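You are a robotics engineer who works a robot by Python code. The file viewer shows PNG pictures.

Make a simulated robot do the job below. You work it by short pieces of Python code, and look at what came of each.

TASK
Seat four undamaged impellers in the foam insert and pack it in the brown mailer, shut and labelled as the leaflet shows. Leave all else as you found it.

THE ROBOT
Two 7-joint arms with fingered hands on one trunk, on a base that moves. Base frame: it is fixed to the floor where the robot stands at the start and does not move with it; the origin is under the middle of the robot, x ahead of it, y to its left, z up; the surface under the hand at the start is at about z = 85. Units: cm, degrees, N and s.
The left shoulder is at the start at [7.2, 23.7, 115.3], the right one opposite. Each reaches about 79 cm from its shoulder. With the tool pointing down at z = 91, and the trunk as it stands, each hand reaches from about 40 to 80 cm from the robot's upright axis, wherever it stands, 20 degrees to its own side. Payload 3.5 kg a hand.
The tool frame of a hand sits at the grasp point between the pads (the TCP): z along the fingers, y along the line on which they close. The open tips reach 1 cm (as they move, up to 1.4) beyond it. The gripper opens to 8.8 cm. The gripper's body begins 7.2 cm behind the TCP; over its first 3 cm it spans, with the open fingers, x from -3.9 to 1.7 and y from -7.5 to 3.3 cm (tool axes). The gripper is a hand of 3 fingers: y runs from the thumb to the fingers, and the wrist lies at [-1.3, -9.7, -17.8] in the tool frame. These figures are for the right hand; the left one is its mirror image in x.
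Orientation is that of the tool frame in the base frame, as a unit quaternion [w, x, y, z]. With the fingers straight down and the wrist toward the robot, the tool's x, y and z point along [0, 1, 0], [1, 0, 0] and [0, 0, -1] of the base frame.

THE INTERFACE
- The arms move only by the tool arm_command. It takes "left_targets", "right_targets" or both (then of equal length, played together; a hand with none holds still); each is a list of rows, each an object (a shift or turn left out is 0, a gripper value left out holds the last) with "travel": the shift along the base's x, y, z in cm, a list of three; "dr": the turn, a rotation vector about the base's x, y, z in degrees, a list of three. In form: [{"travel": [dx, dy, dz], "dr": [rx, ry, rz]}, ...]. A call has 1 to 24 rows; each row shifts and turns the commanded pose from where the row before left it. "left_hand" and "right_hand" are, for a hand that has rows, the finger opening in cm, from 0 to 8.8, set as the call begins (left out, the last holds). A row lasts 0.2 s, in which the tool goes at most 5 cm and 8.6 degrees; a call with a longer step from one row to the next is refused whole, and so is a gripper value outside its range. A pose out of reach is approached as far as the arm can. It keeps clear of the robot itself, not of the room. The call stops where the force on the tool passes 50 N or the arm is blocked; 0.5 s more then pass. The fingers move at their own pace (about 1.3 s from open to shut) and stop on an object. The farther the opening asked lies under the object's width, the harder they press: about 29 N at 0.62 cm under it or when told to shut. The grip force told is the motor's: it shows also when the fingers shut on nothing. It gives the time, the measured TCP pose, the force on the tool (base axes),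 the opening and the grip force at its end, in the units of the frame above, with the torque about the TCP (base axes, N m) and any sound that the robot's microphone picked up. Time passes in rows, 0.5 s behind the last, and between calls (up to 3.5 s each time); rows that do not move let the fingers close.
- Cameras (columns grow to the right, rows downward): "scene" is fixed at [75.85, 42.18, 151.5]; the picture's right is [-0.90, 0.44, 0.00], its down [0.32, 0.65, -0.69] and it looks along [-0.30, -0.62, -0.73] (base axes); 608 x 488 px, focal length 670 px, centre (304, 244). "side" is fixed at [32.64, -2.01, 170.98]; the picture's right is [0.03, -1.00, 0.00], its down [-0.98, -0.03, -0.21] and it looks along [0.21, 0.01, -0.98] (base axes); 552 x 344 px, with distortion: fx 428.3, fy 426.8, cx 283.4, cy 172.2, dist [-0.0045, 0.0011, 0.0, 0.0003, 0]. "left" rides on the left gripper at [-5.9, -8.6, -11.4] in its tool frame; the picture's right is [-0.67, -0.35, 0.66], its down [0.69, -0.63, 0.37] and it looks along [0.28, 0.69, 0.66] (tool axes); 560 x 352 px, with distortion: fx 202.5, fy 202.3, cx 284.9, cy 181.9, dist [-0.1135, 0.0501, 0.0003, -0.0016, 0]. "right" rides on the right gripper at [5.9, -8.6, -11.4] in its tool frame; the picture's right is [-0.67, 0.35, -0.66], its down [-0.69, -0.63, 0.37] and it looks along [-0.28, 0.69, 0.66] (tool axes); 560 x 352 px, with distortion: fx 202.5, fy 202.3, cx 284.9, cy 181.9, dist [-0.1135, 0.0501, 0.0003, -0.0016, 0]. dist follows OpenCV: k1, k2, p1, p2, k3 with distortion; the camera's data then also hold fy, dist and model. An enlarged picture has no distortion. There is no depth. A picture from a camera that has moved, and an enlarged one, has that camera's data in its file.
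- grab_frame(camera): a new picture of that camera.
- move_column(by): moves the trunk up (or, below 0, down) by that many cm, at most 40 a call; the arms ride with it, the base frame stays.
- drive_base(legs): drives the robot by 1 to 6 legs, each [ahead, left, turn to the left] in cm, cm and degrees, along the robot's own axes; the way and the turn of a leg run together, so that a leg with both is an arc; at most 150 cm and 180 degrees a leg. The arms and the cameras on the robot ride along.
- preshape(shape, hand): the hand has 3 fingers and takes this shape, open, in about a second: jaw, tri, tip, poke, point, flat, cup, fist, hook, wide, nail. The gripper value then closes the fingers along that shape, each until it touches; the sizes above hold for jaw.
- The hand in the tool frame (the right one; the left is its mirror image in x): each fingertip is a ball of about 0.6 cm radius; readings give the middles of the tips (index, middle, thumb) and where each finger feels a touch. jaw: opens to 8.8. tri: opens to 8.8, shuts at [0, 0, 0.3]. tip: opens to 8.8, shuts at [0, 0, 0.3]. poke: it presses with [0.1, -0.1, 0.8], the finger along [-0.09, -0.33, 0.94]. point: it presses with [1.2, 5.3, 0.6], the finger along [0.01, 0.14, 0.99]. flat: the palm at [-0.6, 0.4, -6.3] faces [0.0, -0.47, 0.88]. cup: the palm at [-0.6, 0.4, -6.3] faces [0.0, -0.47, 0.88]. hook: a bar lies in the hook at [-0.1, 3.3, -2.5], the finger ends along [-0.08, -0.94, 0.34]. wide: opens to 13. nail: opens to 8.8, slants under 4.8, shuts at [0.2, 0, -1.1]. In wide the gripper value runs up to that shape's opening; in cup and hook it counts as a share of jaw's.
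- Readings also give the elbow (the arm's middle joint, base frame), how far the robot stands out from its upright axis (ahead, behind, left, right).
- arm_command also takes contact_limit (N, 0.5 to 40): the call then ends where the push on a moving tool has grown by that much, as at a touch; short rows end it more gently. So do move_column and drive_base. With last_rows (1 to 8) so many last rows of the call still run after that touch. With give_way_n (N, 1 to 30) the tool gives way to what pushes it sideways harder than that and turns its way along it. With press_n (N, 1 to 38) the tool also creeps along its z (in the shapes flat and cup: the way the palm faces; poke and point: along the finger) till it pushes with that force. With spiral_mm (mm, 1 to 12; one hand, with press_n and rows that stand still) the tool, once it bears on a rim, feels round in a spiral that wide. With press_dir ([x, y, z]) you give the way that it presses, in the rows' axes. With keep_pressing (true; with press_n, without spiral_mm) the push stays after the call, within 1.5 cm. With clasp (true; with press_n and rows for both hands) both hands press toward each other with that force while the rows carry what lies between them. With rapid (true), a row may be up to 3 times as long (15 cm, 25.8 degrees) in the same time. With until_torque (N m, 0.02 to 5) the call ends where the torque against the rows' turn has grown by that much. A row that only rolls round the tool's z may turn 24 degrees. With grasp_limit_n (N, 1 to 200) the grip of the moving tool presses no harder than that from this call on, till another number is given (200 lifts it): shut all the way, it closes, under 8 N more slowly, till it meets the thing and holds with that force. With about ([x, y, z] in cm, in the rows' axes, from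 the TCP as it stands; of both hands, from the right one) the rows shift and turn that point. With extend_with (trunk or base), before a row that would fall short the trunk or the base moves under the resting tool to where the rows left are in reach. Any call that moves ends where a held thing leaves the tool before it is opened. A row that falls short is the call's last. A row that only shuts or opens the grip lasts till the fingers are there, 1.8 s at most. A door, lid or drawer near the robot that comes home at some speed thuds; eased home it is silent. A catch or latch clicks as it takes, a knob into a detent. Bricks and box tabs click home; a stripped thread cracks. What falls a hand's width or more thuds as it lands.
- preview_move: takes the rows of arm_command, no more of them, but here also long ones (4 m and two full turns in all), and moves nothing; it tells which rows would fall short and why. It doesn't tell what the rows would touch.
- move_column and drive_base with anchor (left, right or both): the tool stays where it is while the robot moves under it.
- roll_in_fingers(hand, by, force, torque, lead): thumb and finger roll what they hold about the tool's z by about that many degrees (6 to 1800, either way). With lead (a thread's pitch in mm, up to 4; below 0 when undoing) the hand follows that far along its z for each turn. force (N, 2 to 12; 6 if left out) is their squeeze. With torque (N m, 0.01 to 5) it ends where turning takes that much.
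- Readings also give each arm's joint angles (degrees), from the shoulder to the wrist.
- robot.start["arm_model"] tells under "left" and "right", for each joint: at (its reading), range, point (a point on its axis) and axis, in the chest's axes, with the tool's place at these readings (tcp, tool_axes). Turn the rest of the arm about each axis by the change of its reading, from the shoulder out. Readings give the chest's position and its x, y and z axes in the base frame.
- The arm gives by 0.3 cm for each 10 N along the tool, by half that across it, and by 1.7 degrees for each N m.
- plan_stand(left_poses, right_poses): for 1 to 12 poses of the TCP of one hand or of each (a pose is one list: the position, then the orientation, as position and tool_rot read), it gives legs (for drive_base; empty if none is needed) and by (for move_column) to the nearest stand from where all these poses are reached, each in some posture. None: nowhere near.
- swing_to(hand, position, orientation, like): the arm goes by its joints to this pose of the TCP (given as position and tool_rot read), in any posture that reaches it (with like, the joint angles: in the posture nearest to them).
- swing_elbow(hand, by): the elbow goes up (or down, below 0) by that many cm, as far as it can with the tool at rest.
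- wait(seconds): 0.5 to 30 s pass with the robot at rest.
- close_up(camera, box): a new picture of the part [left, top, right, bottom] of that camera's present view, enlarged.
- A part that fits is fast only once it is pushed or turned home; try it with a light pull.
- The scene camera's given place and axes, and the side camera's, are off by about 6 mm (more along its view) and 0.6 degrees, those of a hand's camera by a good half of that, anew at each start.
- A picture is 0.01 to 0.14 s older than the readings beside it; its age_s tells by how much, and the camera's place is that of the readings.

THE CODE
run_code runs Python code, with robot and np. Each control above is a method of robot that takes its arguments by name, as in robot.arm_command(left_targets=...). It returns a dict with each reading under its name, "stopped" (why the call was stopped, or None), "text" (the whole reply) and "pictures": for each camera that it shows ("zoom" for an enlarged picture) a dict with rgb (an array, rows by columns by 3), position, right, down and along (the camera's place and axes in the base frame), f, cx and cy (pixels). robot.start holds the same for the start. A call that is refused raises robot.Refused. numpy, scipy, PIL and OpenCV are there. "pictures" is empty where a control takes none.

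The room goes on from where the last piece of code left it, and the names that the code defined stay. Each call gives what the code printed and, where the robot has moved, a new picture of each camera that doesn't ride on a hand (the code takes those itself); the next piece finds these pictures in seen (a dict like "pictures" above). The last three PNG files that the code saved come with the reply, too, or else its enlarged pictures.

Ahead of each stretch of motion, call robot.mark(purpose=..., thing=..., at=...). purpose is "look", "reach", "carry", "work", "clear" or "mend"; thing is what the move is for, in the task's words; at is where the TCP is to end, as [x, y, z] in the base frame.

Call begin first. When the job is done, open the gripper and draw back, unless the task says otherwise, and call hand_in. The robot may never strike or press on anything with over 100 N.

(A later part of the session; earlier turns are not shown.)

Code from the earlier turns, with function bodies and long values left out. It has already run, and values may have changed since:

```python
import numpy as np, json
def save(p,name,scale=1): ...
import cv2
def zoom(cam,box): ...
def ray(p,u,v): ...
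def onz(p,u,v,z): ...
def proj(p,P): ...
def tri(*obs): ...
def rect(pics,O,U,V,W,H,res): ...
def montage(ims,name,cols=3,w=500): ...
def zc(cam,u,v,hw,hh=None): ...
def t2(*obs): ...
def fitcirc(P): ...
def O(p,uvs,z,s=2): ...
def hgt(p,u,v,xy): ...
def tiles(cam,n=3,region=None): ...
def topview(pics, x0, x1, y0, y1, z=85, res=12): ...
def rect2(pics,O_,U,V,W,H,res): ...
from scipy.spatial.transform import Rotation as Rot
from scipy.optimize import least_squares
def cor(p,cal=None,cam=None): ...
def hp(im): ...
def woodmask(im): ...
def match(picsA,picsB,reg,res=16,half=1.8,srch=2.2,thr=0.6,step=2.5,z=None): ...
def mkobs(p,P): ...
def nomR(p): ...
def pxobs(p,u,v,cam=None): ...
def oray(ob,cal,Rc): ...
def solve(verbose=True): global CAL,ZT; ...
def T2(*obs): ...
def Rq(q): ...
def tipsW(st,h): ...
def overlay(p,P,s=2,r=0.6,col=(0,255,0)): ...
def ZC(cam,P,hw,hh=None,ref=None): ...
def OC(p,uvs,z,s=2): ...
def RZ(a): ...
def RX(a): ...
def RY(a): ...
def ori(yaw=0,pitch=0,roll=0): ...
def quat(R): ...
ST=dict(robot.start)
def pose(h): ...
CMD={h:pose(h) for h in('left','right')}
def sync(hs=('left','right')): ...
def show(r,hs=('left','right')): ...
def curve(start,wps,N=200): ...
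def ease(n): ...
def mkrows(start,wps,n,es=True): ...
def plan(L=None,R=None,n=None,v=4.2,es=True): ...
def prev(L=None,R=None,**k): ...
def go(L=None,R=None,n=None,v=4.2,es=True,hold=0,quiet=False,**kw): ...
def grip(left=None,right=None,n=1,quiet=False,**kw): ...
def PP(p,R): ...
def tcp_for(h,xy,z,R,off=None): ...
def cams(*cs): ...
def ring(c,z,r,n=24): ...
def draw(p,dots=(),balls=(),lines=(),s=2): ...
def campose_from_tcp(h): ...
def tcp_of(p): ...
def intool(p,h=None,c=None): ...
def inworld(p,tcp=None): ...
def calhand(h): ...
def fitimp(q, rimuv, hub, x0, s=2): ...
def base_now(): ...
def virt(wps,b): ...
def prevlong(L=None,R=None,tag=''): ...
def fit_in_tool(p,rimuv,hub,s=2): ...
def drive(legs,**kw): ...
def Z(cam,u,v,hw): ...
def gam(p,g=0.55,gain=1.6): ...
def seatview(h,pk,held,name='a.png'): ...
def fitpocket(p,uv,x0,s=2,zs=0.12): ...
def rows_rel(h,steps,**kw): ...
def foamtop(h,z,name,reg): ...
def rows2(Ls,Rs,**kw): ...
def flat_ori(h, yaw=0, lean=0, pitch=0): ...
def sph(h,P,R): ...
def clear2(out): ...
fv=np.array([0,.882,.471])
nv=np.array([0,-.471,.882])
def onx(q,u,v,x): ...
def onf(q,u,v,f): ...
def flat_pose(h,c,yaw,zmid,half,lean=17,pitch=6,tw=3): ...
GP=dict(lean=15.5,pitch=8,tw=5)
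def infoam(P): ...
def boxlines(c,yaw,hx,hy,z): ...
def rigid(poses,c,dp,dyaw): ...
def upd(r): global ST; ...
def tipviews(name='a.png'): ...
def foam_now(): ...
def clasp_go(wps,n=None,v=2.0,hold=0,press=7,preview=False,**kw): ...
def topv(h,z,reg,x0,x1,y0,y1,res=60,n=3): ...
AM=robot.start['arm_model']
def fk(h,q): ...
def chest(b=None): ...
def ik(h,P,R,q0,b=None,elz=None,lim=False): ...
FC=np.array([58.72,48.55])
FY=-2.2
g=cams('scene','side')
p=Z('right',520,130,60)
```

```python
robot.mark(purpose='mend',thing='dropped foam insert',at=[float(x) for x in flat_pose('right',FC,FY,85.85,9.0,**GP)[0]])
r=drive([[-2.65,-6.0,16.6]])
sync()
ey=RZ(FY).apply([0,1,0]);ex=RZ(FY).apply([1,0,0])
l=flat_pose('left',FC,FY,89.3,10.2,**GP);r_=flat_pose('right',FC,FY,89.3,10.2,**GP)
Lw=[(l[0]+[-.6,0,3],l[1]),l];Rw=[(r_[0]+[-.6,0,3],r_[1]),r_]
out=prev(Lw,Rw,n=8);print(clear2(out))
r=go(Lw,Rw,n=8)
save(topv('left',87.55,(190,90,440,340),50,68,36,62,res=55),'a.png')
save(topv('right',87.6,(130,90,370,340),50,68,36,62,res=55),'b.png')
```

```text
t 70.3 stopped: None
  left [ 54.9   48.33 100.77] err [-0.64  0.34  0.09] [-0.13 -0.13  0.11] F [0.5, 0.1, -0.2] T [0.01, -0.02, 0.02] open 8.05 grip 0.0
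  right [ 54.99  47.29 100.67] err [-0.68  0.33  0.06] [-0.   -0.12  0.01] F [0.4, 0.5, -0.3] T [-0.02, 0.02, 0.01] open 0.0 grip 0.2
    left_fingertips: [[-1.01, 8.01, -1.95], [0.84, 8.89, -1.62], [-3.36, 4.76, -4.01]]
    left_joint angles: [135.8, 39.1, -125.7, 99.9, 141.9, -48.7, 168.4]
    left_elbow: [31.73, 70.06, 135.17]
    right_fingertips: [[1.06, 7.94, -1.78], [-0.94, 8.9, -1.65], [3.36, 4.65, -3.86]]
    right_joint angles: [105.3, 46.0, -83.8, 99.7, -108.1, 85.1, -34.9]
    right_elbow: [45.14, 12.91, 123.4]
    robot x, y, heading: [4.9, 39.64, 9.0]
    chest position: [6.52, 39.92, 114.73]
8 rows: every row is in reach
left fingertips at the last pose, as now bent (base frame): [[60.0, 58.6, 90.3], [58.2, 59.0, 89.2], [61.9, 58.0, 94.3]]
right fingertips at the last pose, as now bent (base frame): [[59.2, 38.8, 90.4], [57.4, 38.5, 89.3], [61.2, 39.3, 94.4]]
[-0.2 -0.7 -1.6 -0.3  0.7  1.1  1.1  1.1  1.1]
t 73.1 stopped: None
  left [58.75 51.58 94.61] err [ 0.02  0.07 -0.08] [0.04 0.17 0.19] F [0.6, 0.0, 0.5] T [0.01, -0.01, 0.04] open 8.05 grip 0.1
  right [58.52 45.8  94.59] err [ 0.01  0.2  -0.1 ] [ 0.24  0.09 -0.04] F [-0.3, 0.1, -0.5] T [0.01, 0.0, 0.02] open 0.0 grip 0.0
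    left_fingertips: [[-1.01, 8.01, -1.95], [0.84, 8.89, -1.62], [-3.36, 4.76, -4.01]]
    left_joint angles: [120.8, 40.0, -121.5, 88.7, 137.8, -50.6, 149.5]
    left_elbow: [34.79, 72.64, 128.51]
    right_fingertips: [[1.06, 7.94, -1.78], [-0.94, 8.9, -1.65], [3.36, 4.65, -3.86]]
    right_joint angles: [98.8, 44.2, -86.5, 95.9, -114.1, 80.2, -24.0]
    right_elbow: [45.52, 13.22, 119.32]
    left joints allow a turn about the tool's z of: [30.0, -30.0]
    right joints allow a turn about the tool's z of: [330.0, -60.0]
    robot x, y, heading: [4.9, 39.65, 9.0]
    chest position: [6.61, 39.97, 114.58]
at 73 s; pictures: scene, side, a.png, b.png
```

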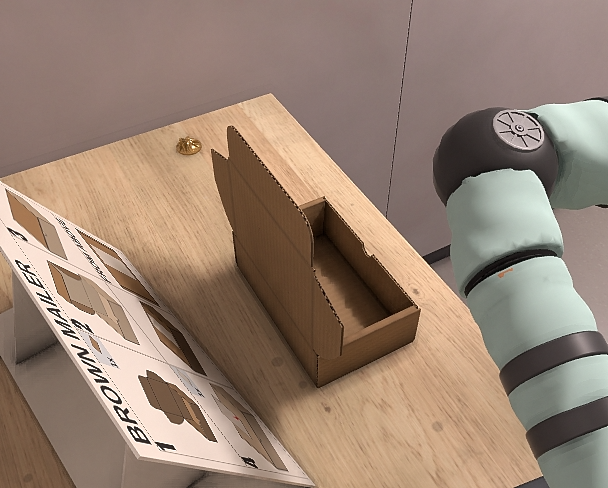

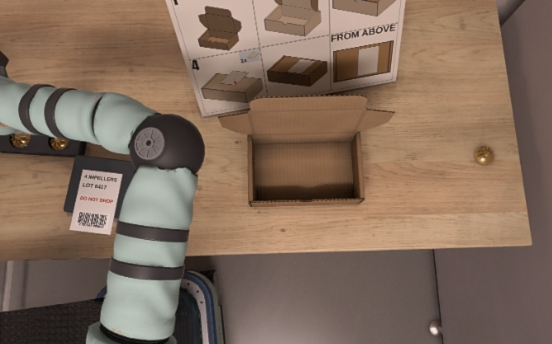

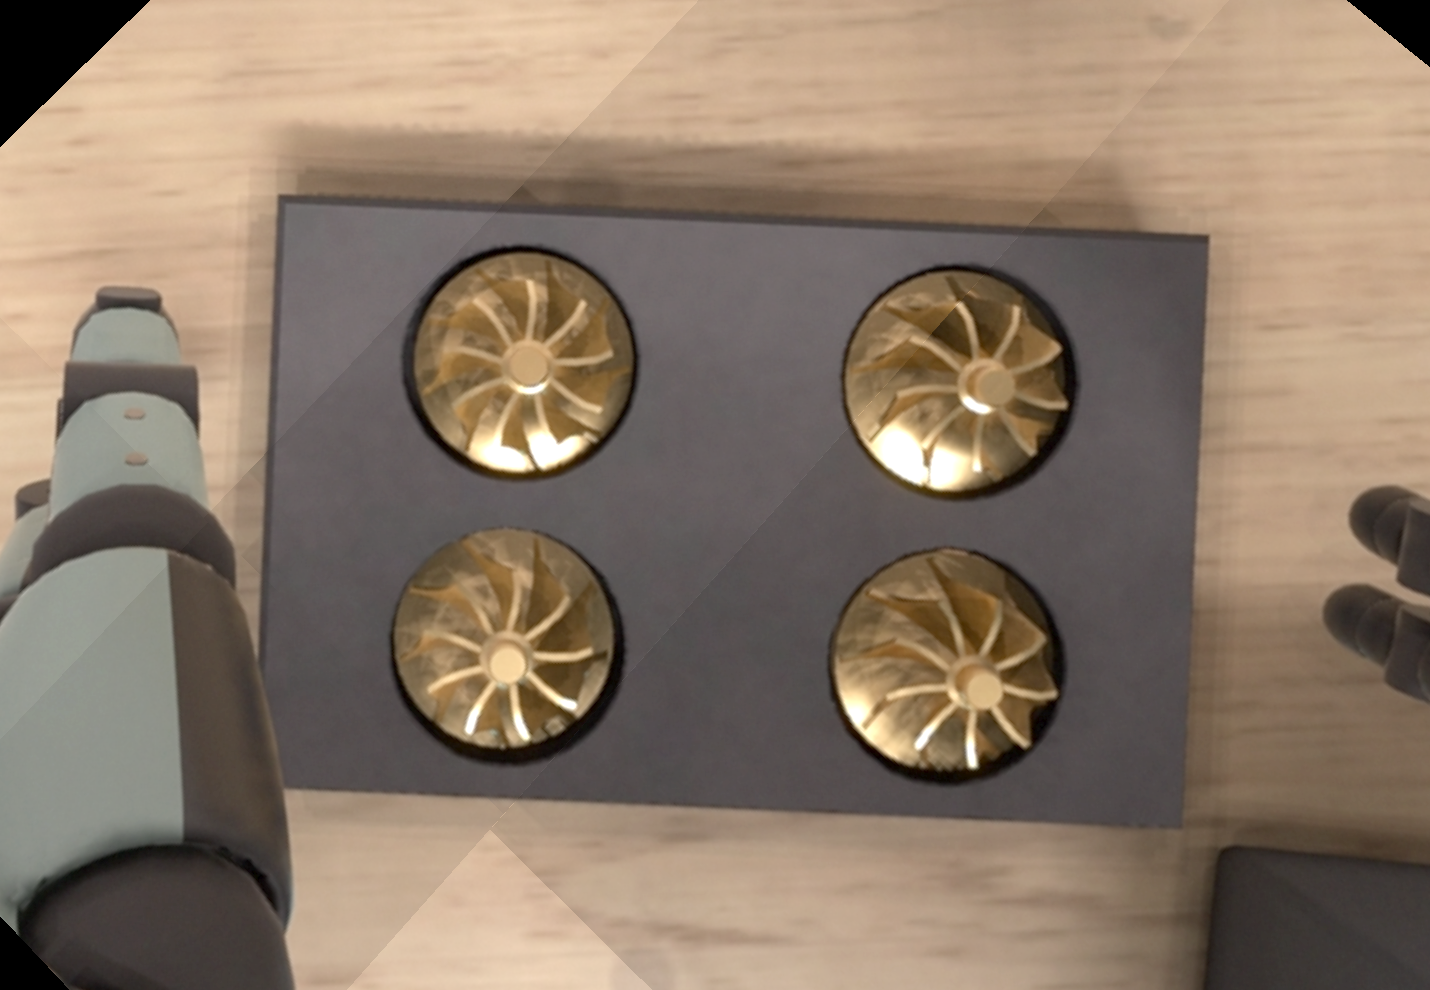

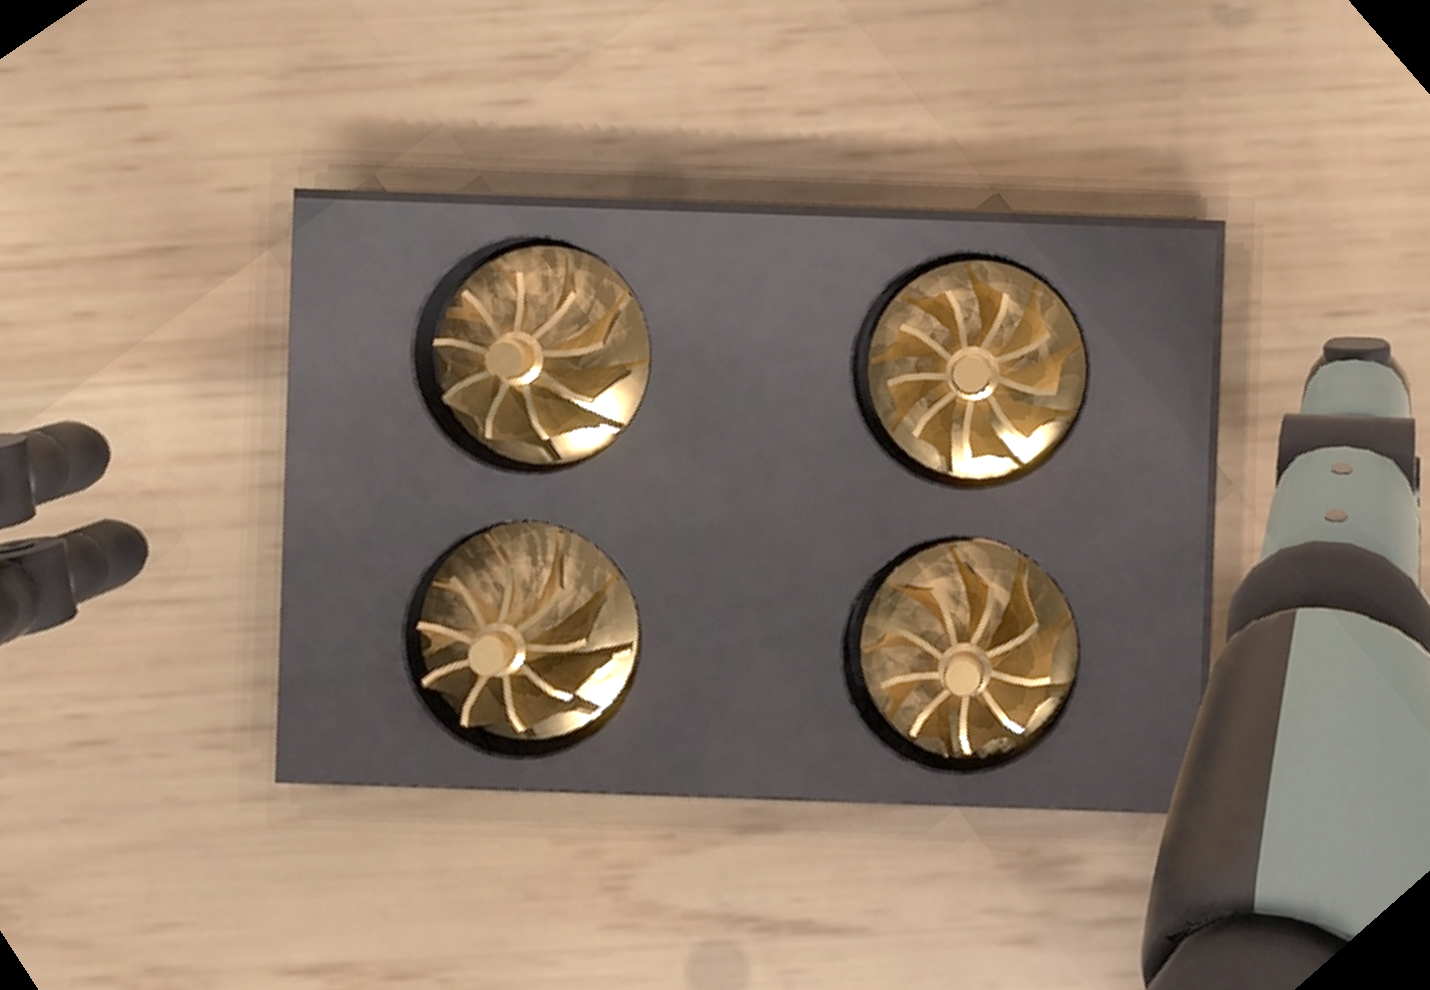

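```python
FCL=np.array([58.6,48.66]);FCR=np.array([58.72,48.43])
def fp(z,half): return flat_pose('left',FCL,FY,z,half,**GP),flat_pose('right',FCR,FY,z,half,**GP)
l1,r1=fp(86.3,9.75);l2,r2=fp(85.82,9.55);l3,r3=fp(85.82,8.85)
r=go(L=[l1,l2],R=[r1,r2],n=5,quiet=True);print(ST['left_wrist_force'],ST['right_wrist_force'],ST.get('left_touch'),ST.get('right_touch'))
r=go(L=[l3],R=[r3],n=3,hold=3)
tipviews()
```

```text
[0.2, -0.5, -0.2] [-0.3, 0.1, 0.3] None [[0.89, 7.09, -1.74], None, None]
t 76.1 stopped: None
  left [58.55 50.53 91.05] err [-0.01  0.26 -0.16] [0.15 0.17 0.2 ] F [-0.3, 1.1, -0.2] T [0.1, 0.02, 0.01] open 0.0 grip 0.1
  right [58.52 46.96 91.2 ] err [-0.04  0.13 -0.01] [-0.12  0.01 -0.12] F [0.1, -0.9, -0.2] T [-0.1, 0.01, 0.05] open 8.04 grip 0.0
    left_mean force: [-0.29, 2.27, -0.35]
    left_fingertips: [[-0.99, 8.22, -2.06], [0.95, 8.96, -1.73], [-3.36, 4.76, -4.01]]
    left_touch: [[-0.91, 7.7, -1.94], [1.0, 7.42, -2.46], -]
    left_joint angles: [117.9, 36.5, -122.7, 87.9, 133.9, -46.2, 151.3]
    left_elbow: [35.86, 71.74, 126.78]
    right_mean force: [0.18, -2.66, 0.29]
    right_fingertips: [[0.95, 8.13, -2.43], [-0.92, 9.04, -1.67], [3.36, 4.65, -3.86]]
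    right_touch: [-, [-1.02, 7.44, -2.41], -]
    right_joint angles: [95.9, 40.5, -87.9, 93.0, -116.5, 77.5, -22.2]
    right_elbow: [45.91, 14.1, 117.6]
    left joints allow a turn about the tool's z of: [20.0, -40.0]
    right joints allow a turn about the tool's z of: [340.0, -60.0]
    robot x, y, heading: [4.9, 39.65, 9.0]
    chest position: [6.63, 40.0, 114.57]
at 76 s; pictures: scene, side, a.png
```

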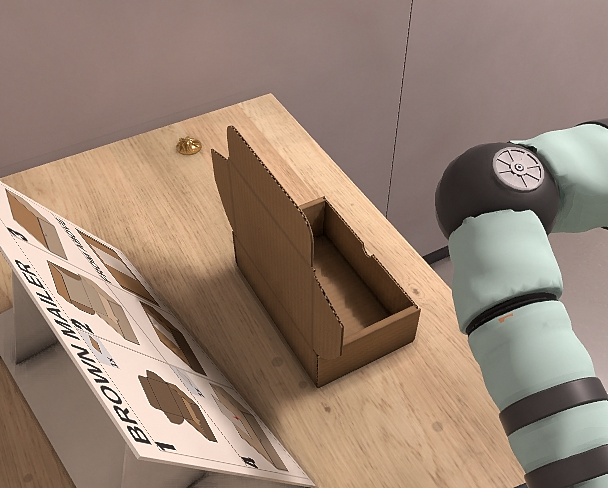

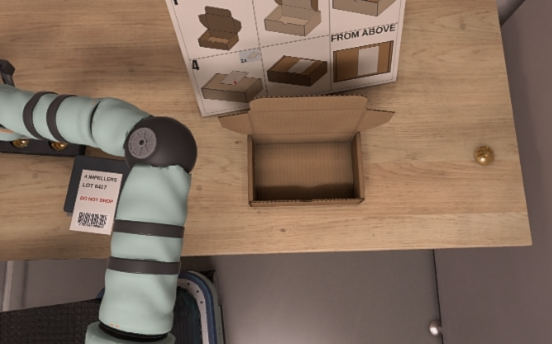

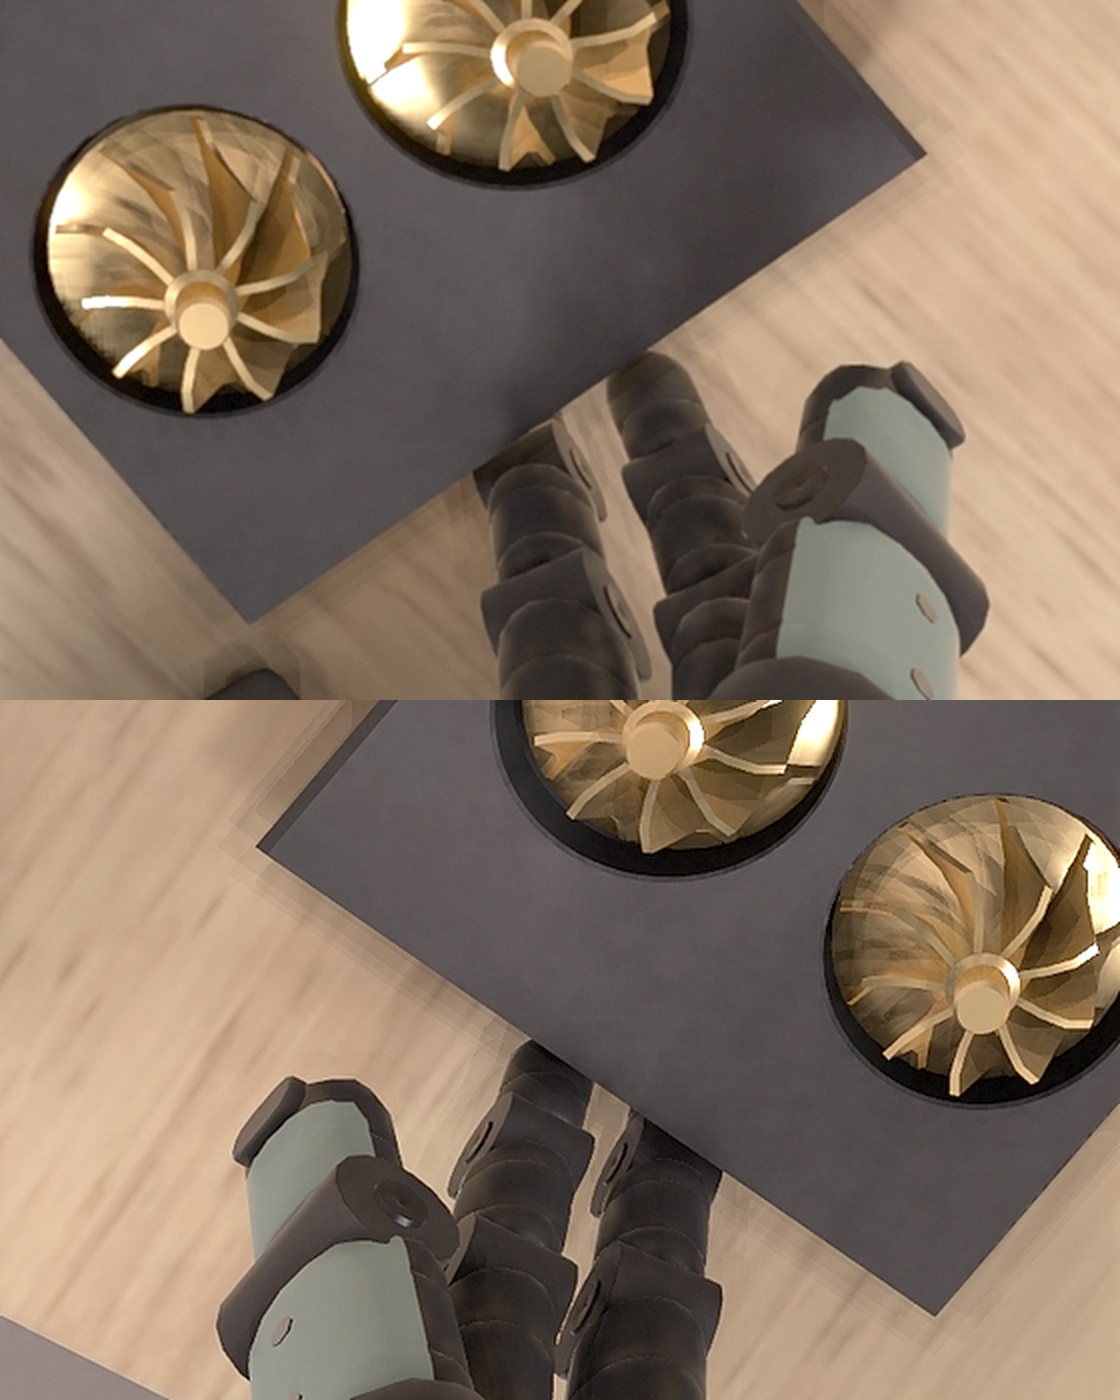

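```python
def brief():
    for h in('left','right'):
        t=np.array(ST[h+'_fingertips']);print('  ',h,'F',ST.get(h+'_mean force',ST[h+'_wrist_force']),'n',np.round(t@nv,2),'touch',[None if x is None else round(float(np.array(x)@fv),1) for x in ST.get(h+'_touch',[])],ST[h+'_opening'],ST[h+'_grip_force'],ST[h+'_position'])
for i in range(4):
    r=upd(robot.wait(seconds=0.5));print(r['time']);brief()
```

```text
76.6
   left F [-0.14, 2.91, -0.06] n [-5.69 -5.56 -5.78] touch [5.5, 5.4, None] 0.0 0.2 [58.53, 50.54, 91.06]
   right F [-0.03, -1.58, 0.06] n [-5.74 -5.77 -5.59] touch [6.0, 6.9, None] 0.02 0.1 [58.53, 46.92, 91.21]
77.1
   left F [-0.42, 2.85, -0.05] n [-5.73 -5.71 -5.78] touch [5.5, 5.3, None] 0.0 0.1 [58.54, 50.52, 91.06]
   right F [-0.42, -2.47, -0.07] n [-5.64 -5.77 -5.59] touch [5.9, 6.9, None] 8.05 0.1 [58.66, 46.83, 91.2]
77.6
   left F [-0.2, 3.45, 0.49] n [-5.69 -5.69 -5.78] touch [5.9, 6.8, None] 8.06 0.1 [58.55, 50.53, 91.05]
   right F [-0.11, -3.65, -0.8] n [-5.64 -5.6  -5.59] touch [5.9, 5.5, None] 0.01 0.1 [58.54, 46.81, 91.14]
78.1
   left F [0.16, 2.44, -0.17] n [-5.94 -5.67 -5.78] touch [None, 6.8, None] 8.06 0.1 [58.5, 50.3, 91.16]
   right F [0.07, -3.41, -0.32] n [-5.64 -5.6  -5.59] touch [5.8, 6.8, None] 0.01 0.1 [58.55, 46.82, 91.14]
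at 78 s; pictures: scene, side
```

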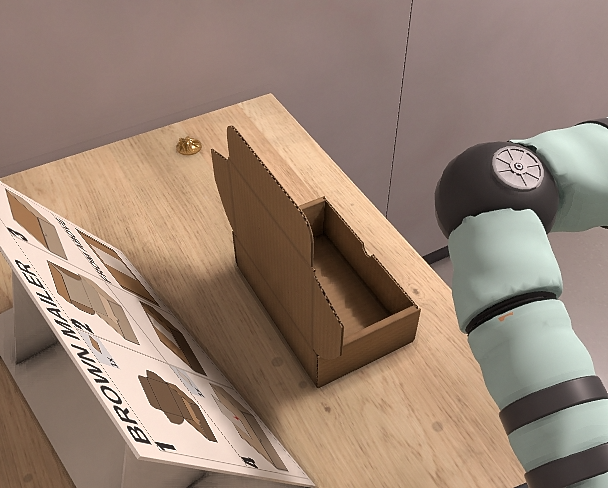

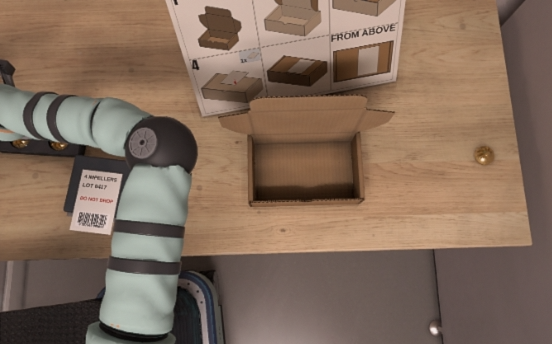

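```python
l3,r3=fp(85.82,8.45)
r=go(L=[l3],R=[r3],n=2,hold=3,quiet=True);brief()
for i in range(4):
    r=upd(robot.wait(seconds=0.5));print(r['time']);brief()
tipviews()
```

```text
left F [0.15, 7.08, 1.11] n [-5.8  -5.67 -5.78] touch [5.8, 6.9, None] 0.0 0.0 [58.61, 50.28, 91.18]
   right F [-0.73, -7.12, 0.3] n [-5.82 -5.68 -5.59] touch [5.7, 6.9, None] 0.01 0.2 [58.57, 47.04, 91.16]
80.1
   left F [0.5, 7.26, 0.91] n [-5.8  -5.69 -5.78] touch [5.9, 6.9, None] 0.0 0.1 [58.61, 50.29, 91.18]
   right F [-0.73, -7.09, -0.18] n [-5.67 -5.68 -5.59] touch [5.8, 6.9, None] 0.01 0.0 [58.65, 47.05, 91.15]
80.6
   left F [0.24, 7.87, 0.35] n [-5.69 -5.76 -5.78] touch [5.8, 5.4, None] 8.06 0.0 [58.6, 50.32, 91.17]
   right F [-0.33, -7.46, -0.94] n [-5.82 -5.68 -5.59] touch [6.0, 6.9, None] 8.06 0.0 [58.64, 47.06, 91.15]
81.1
   left F [0.43, 8.55, 0.09] n [-5.69 -5.53 -5.78] touch [5.9, 6.8, None] 8.06 0.1 [58.61, 50.31, 91.06]
   right F [-0.74, -7.04, -0.19] n [-5.82 -5.78 -5.59] touch [6.0, 5.5, None] 8.06 0.0 [58.64, 47.07, 91.18]
81.6
   left F [-0.04, 8.98, -0.18] n [-5.69 -5.53 -5.78] touch [5.7, 6.8, None] 0.0 0.0 [58.59, 50.29, 91.06]
   right F [-0.35, -8.26, 0.22] n [-5.63 -5.63 -5.59] touch [6.1, 5.5, None] 0.03 0.1 [58.48, 46.9, 91.14]
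at 82 s; pictures: scene, side, a.png
```

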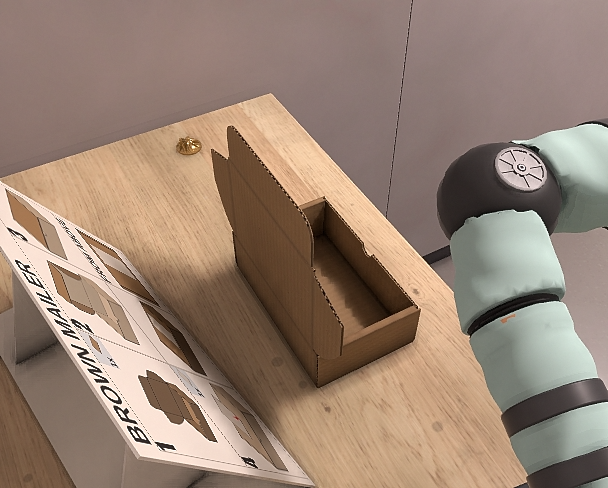

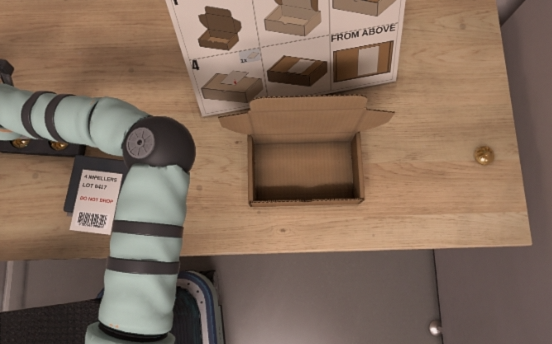

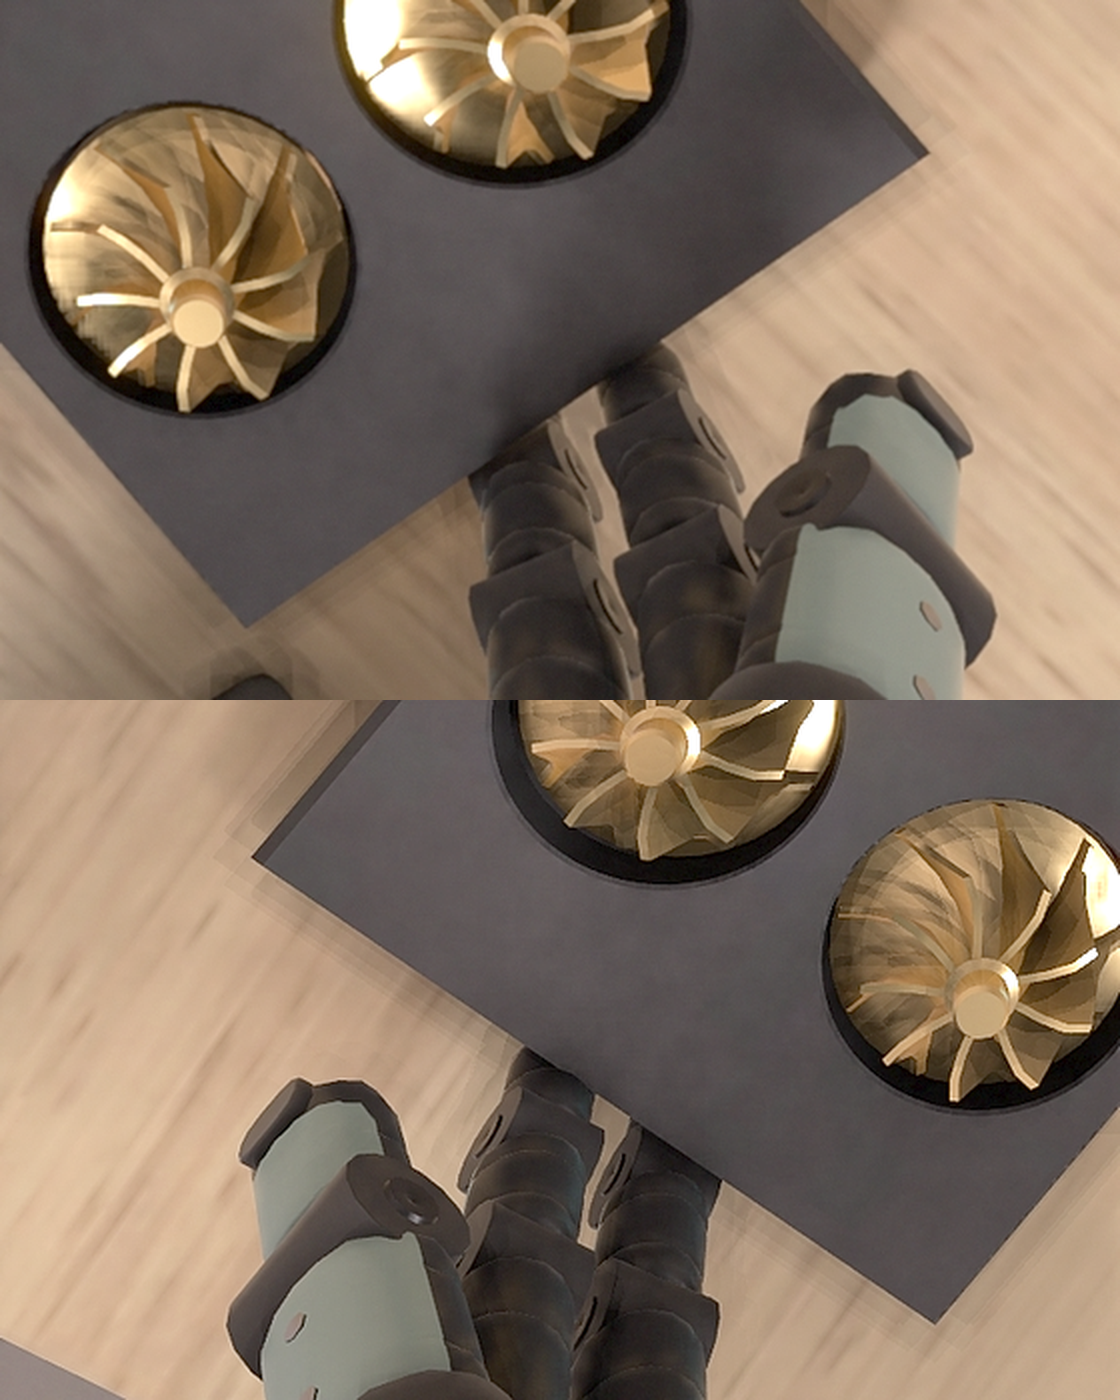

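```python
def sample(n,name='a.png'):
    A=[];B=[]
    for i in range(n):
        r=upd(robot.wait(seconds=0.5));print(r['time']);brief()
        A.append(gam(Z('left',362,283,36),.6,1.6));B.append(gam(Z('right',203,287,36),.6,1.6))
    montage(A+B,name,n,420)
sample(4)
prevlong([fp(85.82,7.8)[0]],[fp(85.82,7.8)[1]],'7.8');prevlong([fp(85.82,7.4)[0]],[fp(85.82,7.4)[1]],'7.4')
```

```text
82.2
   left F [0.14, 8.74, -0.34] n [-5.69 -5.53 -5.78] touch [5.9, 6.9, None] 0.0 0.0 [58.6, 50.28, 91.05]
   right F [-0.72, -8.77, -0.56] n [-5.63 -5.63 -5.59] touch [6.0, 6.9, None] 0.03 0.1 [58.5, 46.93, 91.12]
82.7
   left F [0.17, 8.8, 0.24] n [-5.69 -5.74 -5.78] touch [5.8, 5.4, None] 0.0 0.1 [58.6, 50.29, 91.07]
   right F [-0.59, -9.01, -0.48] n [-5.69 -5.63 -5.59] touch [6.0, 6.7, None] 8.07 0.1 [58.49, 46.95, 91.12]
83.2
   left F [0.66, 8.5, 0.74] n [-5.7  -5.74 -5.78] touch [5.6, 5.5, None] 0.0 0.0 [58.61, 50.28, 91.09]
   right F [-0.39, -8.01, -0.32] n [-5.69 -5.63 -5.59] touch [6.0, 6.8, None] 8.07 0.1 [58.49, 46.94, 91.12]
83.7
   left F [0.14, 8.81, 0.55] n [-5.47 -5.57 -5.78] touch [6.1, 5.4, None] 8.06 0.1 [58.59, 50.33, 91.06]
   right F [-0.52, -9.16, -0.53] n [-5.69 -5.63 -5.59] touch [5.9, 6.9, None] 8.07 0.0 [58.49, 46.95, 91.11]
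7.8 every row is in reach
7.4 every row is in reach
at 84 s; pictures: scene, side, a.png
```

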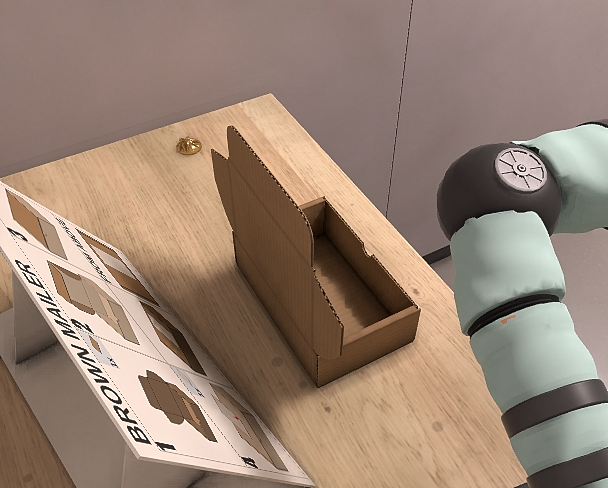

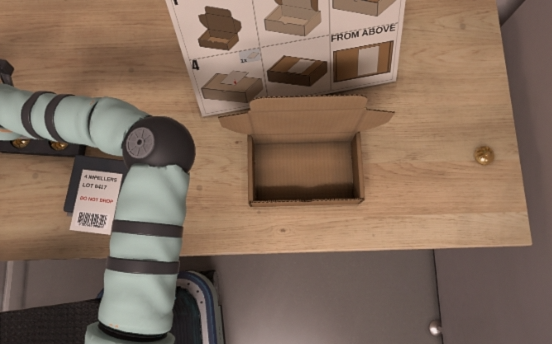

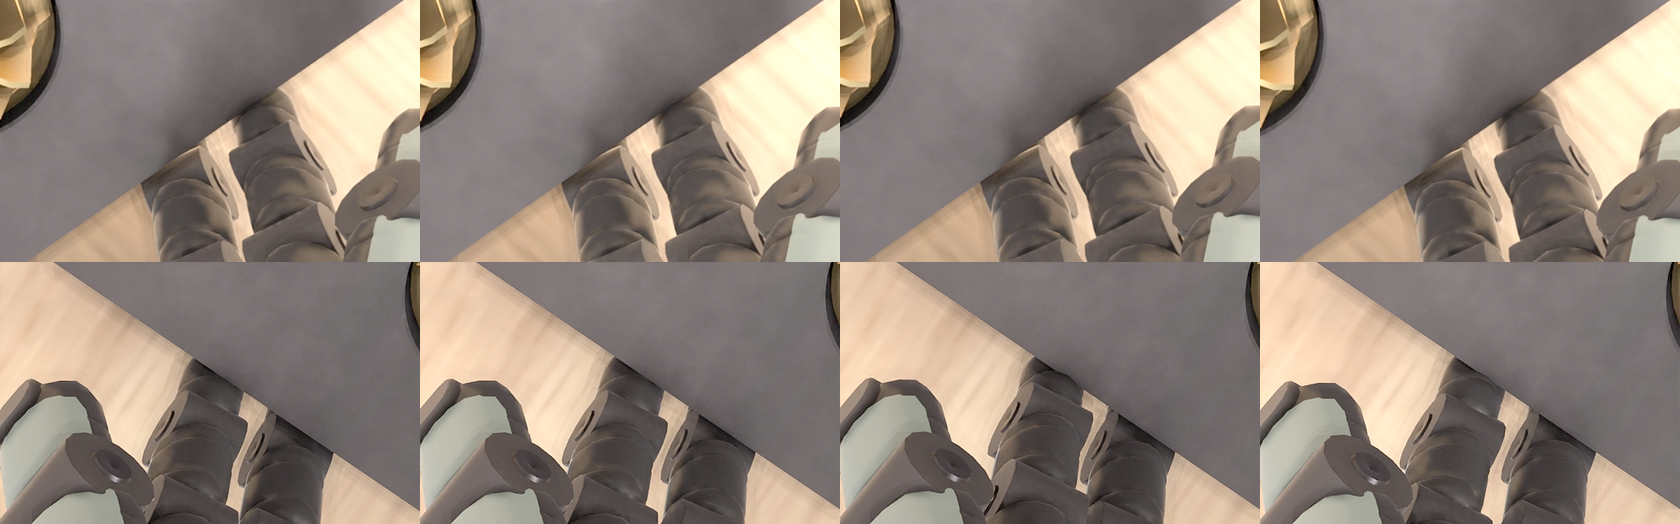

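```python
l3,r3=fp(85.82,7.95)
r=go(L=[l3],R=[r3],n=3,hold=2,quiet=True,left_hand=8.8,right_hand=8.8);print(r['stopped']);brief()
sample(4)
```

```text
None
   left F [0.55, 13.28, -0.74] n [-5.91 -5.96 -5.78] touch [6.0, 5.5, None] 0.01 0.1 [58.62, 50.05, 91.0]
   right F [-0.28, -13.59, -0.36] n [-5.75 -5.85 -5.59] touch [6.0, 5.6, None] 0.02 0.0 [58.75, 47.24, 91.1]
85.6
   left F [0.22, 15.72, -1.1] n [-5.81 -5.85 -5.78] touch [5.9, 5.5, None] 0.01 0.1 [58.56, 50.22, 91.06]
   right F [-0.33, -16.23, -0.59] n [-5.81 -5.85 -5.59] touch [6.0, 5.6, None] 0.02 0.0 [58.74, 47.21, 91.13]
86.1
   left F [0.25, 17.44, -1.49] n [-5.81 -5.72 -5.78] touch [5.8, 5.5, None] 0.01 0.1 [58.58, 50.22, 91.06]
   right F [-0.24, -17.37, -1.18] n [-5.69 -5.73 -5.59] touch [5.9, 5.7, None] 0.02 0.0 [58.75, 47.2, 91.11]
86.6
   left F [0.64, 17.66, -1.25] n [-5.64 -5.72 -5.78] touch [5.9, 5.5, None] 8.07 0.1 [58.59, 50.24, 91.05]
   right F [-0.44, -17.82, -1.2] n [-5.69 -5.73 -5.59] touch [5.9, 5.6, None] 8.06 0.0 [58.77, 47.16, 91.11]
87.1
   left F [0.24, 18.59, -1.59] n [-5.64 -5.69 -5.78] touch [6.0, 6.9, None] 0.01 0.1 [58.58, 50.25, 91.05]
   right F [-0.39, -18.27, -1.95] n [-5.69 -5.72 -5.59] touch [5.9, 6.9, None] 0.0 0.1 [58.77, 47.31, 90.99]
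at 87 s; pictures: scene, side, a.png
```

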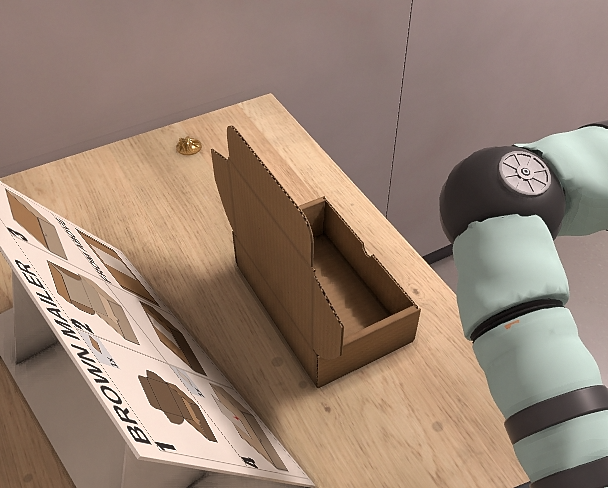

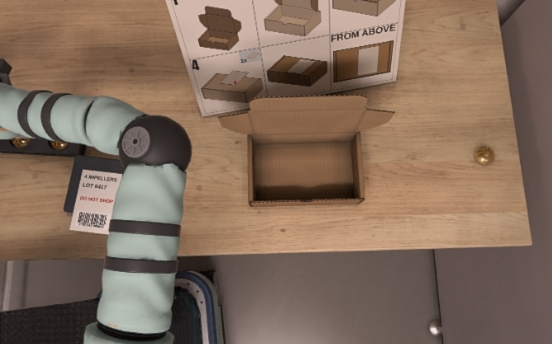

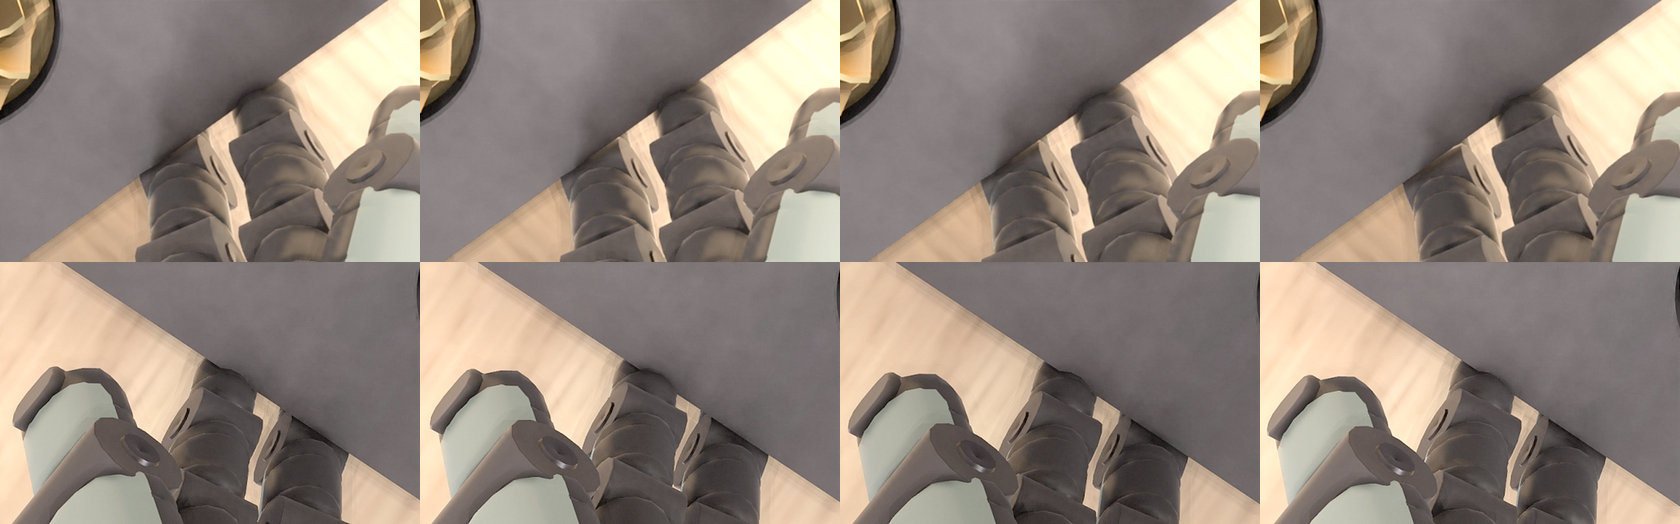

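```python
def foam_ref():
    return {'left':Z('left',330,230,110),'right':Z('right',235,230,110)}
def foam_shift(ref,cur):
    # image shift of the four impellers (px in 560-wide zoom) per camera
    out={}
    for h in ref:
        a=np.array(ref[h]['rgb']).astype(np.float32);b=np.array(cur[h]['rgb']).astype(np.float32)
        dark=(a.mean(2)<75).astype(np.uint8);n,lab,st_,cen=cv2.connectedComponentsWithStats(1-cv2.morphologyEx(dark,cv2.MORPH_OPEN,np.ones((3,3))))
        cs=FOAMPX[h];res=[]
        for u,v in cs:
            t=a[v-30:v+30,u-30:u+30].mean(2);s=b[max(v-55,0):v+55,max(u-55,0):u+55].mean(2)
            m=cv2.matchTemplate(s,t,cv2.TM_CCOEFF_NORMED);j,i=np.unravel_index(m.argmax(),m.shape)
            res.append((int(i+max(u-55,0)-(u-30)),int(j+max(v-55,0)-(v-30)),round(float(m.max()),2)))
        out[h]=res
    return out
def foampx(ref):
    c,yw=foam_now();P=np.array([c[0],c[1],c[2]+3.0])+RZ(yw).apply([[2.58,3.95,0],[2.58,-3.95,0],[-2.58,3.95,0],[-2.58,-3.95,0]])
    return {h:[(int(u),int(v)) for u,v in proj(inworld(ref[h],pose(h)),P)] for h in ref}
REF=foam_ref();FOAMPX=foampx(REF);print(FOAMPX)
def both(dp,dyaw=0,n=4,hold=0,via=None,quiet=True,**kw):
    c=foam_now()[0];seq=([rigid(CMD,c,np.array(via[0],float),via[1])] if via else [])+[rigid(CMD,c,np.array(dp,float),dyaw)]
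    return go(L=[s['left'] for s in seq],R=[s['right'] for s in seq],n=n,hold=hold,quiet=quiet,**kw)
robot.mark(purpose='carry',thing='loaded foam insert into the brown mailer',at=[51.2,-7.1,91.4])
r=both([0,0,0.7],n=3,hold=2);print(r['stopped']);brief();print(foam_shift(REF,foam_ref()))
for i in range(2):
    r=upd(robot.wait(seconds=1.5));brief();cur=foam_ref();print(foam_shift(REF,cur))
montage([gam(REF['left']),gam(REF['right']),gam(cur['left']),gam(cur['right'])],'a.png',2,800)
```

```text
{'left': [(195, 19), (337, 180), (95, 108), (230, 262)], 'right': [(247, 198), (383, 33), (356, 277), (486, 118)]}
None
   left F [0.21, 19.34, -1.73] n [-5.64 -5.57 -5.78] touch [5.9, 5.5, None] 8.06 0.0 [58.55, 50.37, 91.77]
   right F [-0.2, -19.6, -2.14] n [-5.69 -5.64 -5.59] touch [5.9, 5.5, None] 8.07 0.0 [58.75, 47.2, 91.8]
Traceback (most recent call last):
  File "code73", line 25, in <module>
    r=both([0,0,0.7],n=3,hold=2);print(r['stopped']);brief();print(foam_shift(REF,foam_ref()))
                                                                   ~~~~~~~~~~^^^^^^^^^^^^^^^^
  File "code73", line 13, in foam_shift
    m=cv2.matchTemplate(s,t,cv2.TM_CCOEFF_NORMED);j,i=np.unravel_index(m.argmax(),m.shape)
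cv2.error: OpenCV(4.12.0) /io/opencv/modules/imgproc/src/templmatch.cpp:587: error: (-215:Assertion failed) corr.rows <= img.rows + templ.rows - 1 && corr.cols <= img.cols + templ.cols - 1 in function 'crossCorr'
at 88 s; pictures: scene, side, 463_zoom.png, 465_zoom.png, 466_zoom.png
```

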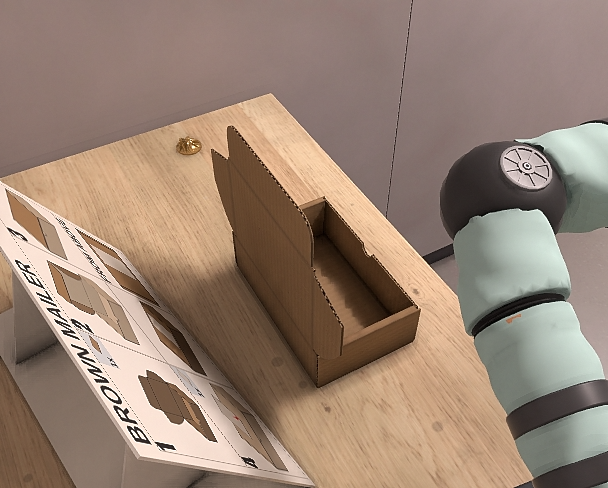

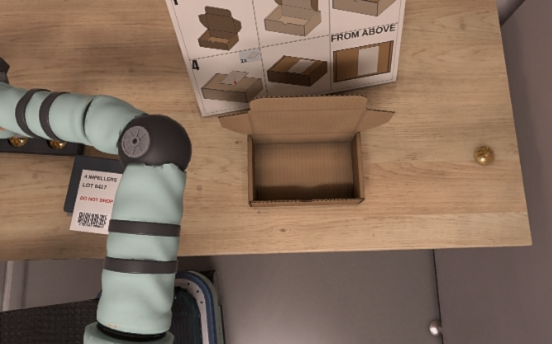

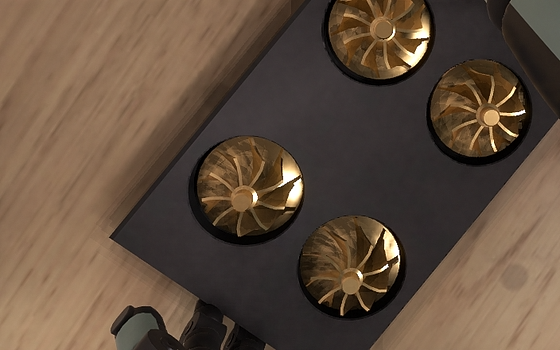

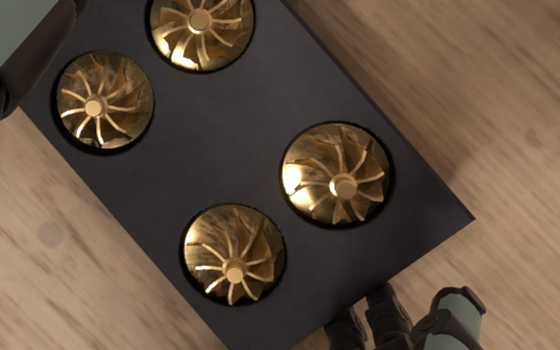

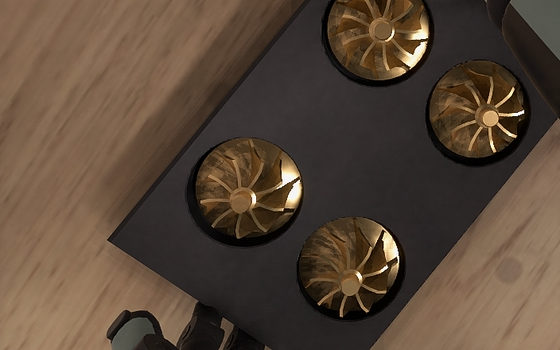

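```python
FOAMPX={'left':[(337,180),(95,108),(230,262)],'right':[(247,198),(356,277),(486,118)]}
print(foam_shift(REF,foam_ref()))
r=upd(robot.wait(seconds=2.5));print(r['time']);brief();cur=foam_ref();print(foam_shift(REF,cur))
montage([gam(REF['left']),gam(REF['right']),gam(cur['left']),gam(cur['right'])],'a.png',2,800)
```

```text
{'left': [(0, 1, 0.99), (1, 1, 0.99), (0, 0, 0.98)], 'right': [(-1, 2, 0.97), (-1, 1, 0.94), (-1, 1, 0.96)]}
91.0
   left F [0.29, 19.18, -1.81] n [-5.64 -5.7  -5.78] touch [5.9, 5.5, None] 0.0 0.0 [58.55, 50.34, 91.78]
   right F [-0.24, -19.26, -1.59] n [-5.69 -5.64 -5.59] touch [5.8, 6.8, None] 0.02 0.0 [58.75, 47.21, 91.8]
{'left': [(-1, -1, 0.98), (0, 0, 0.98), (-1, 0, 0.96)], 'right': [(-1, 1, 0.97), (-1, 2, 0.95), (-1, 1, 0.94)]}
at 91 s; pictures: scene, side, a.png
```

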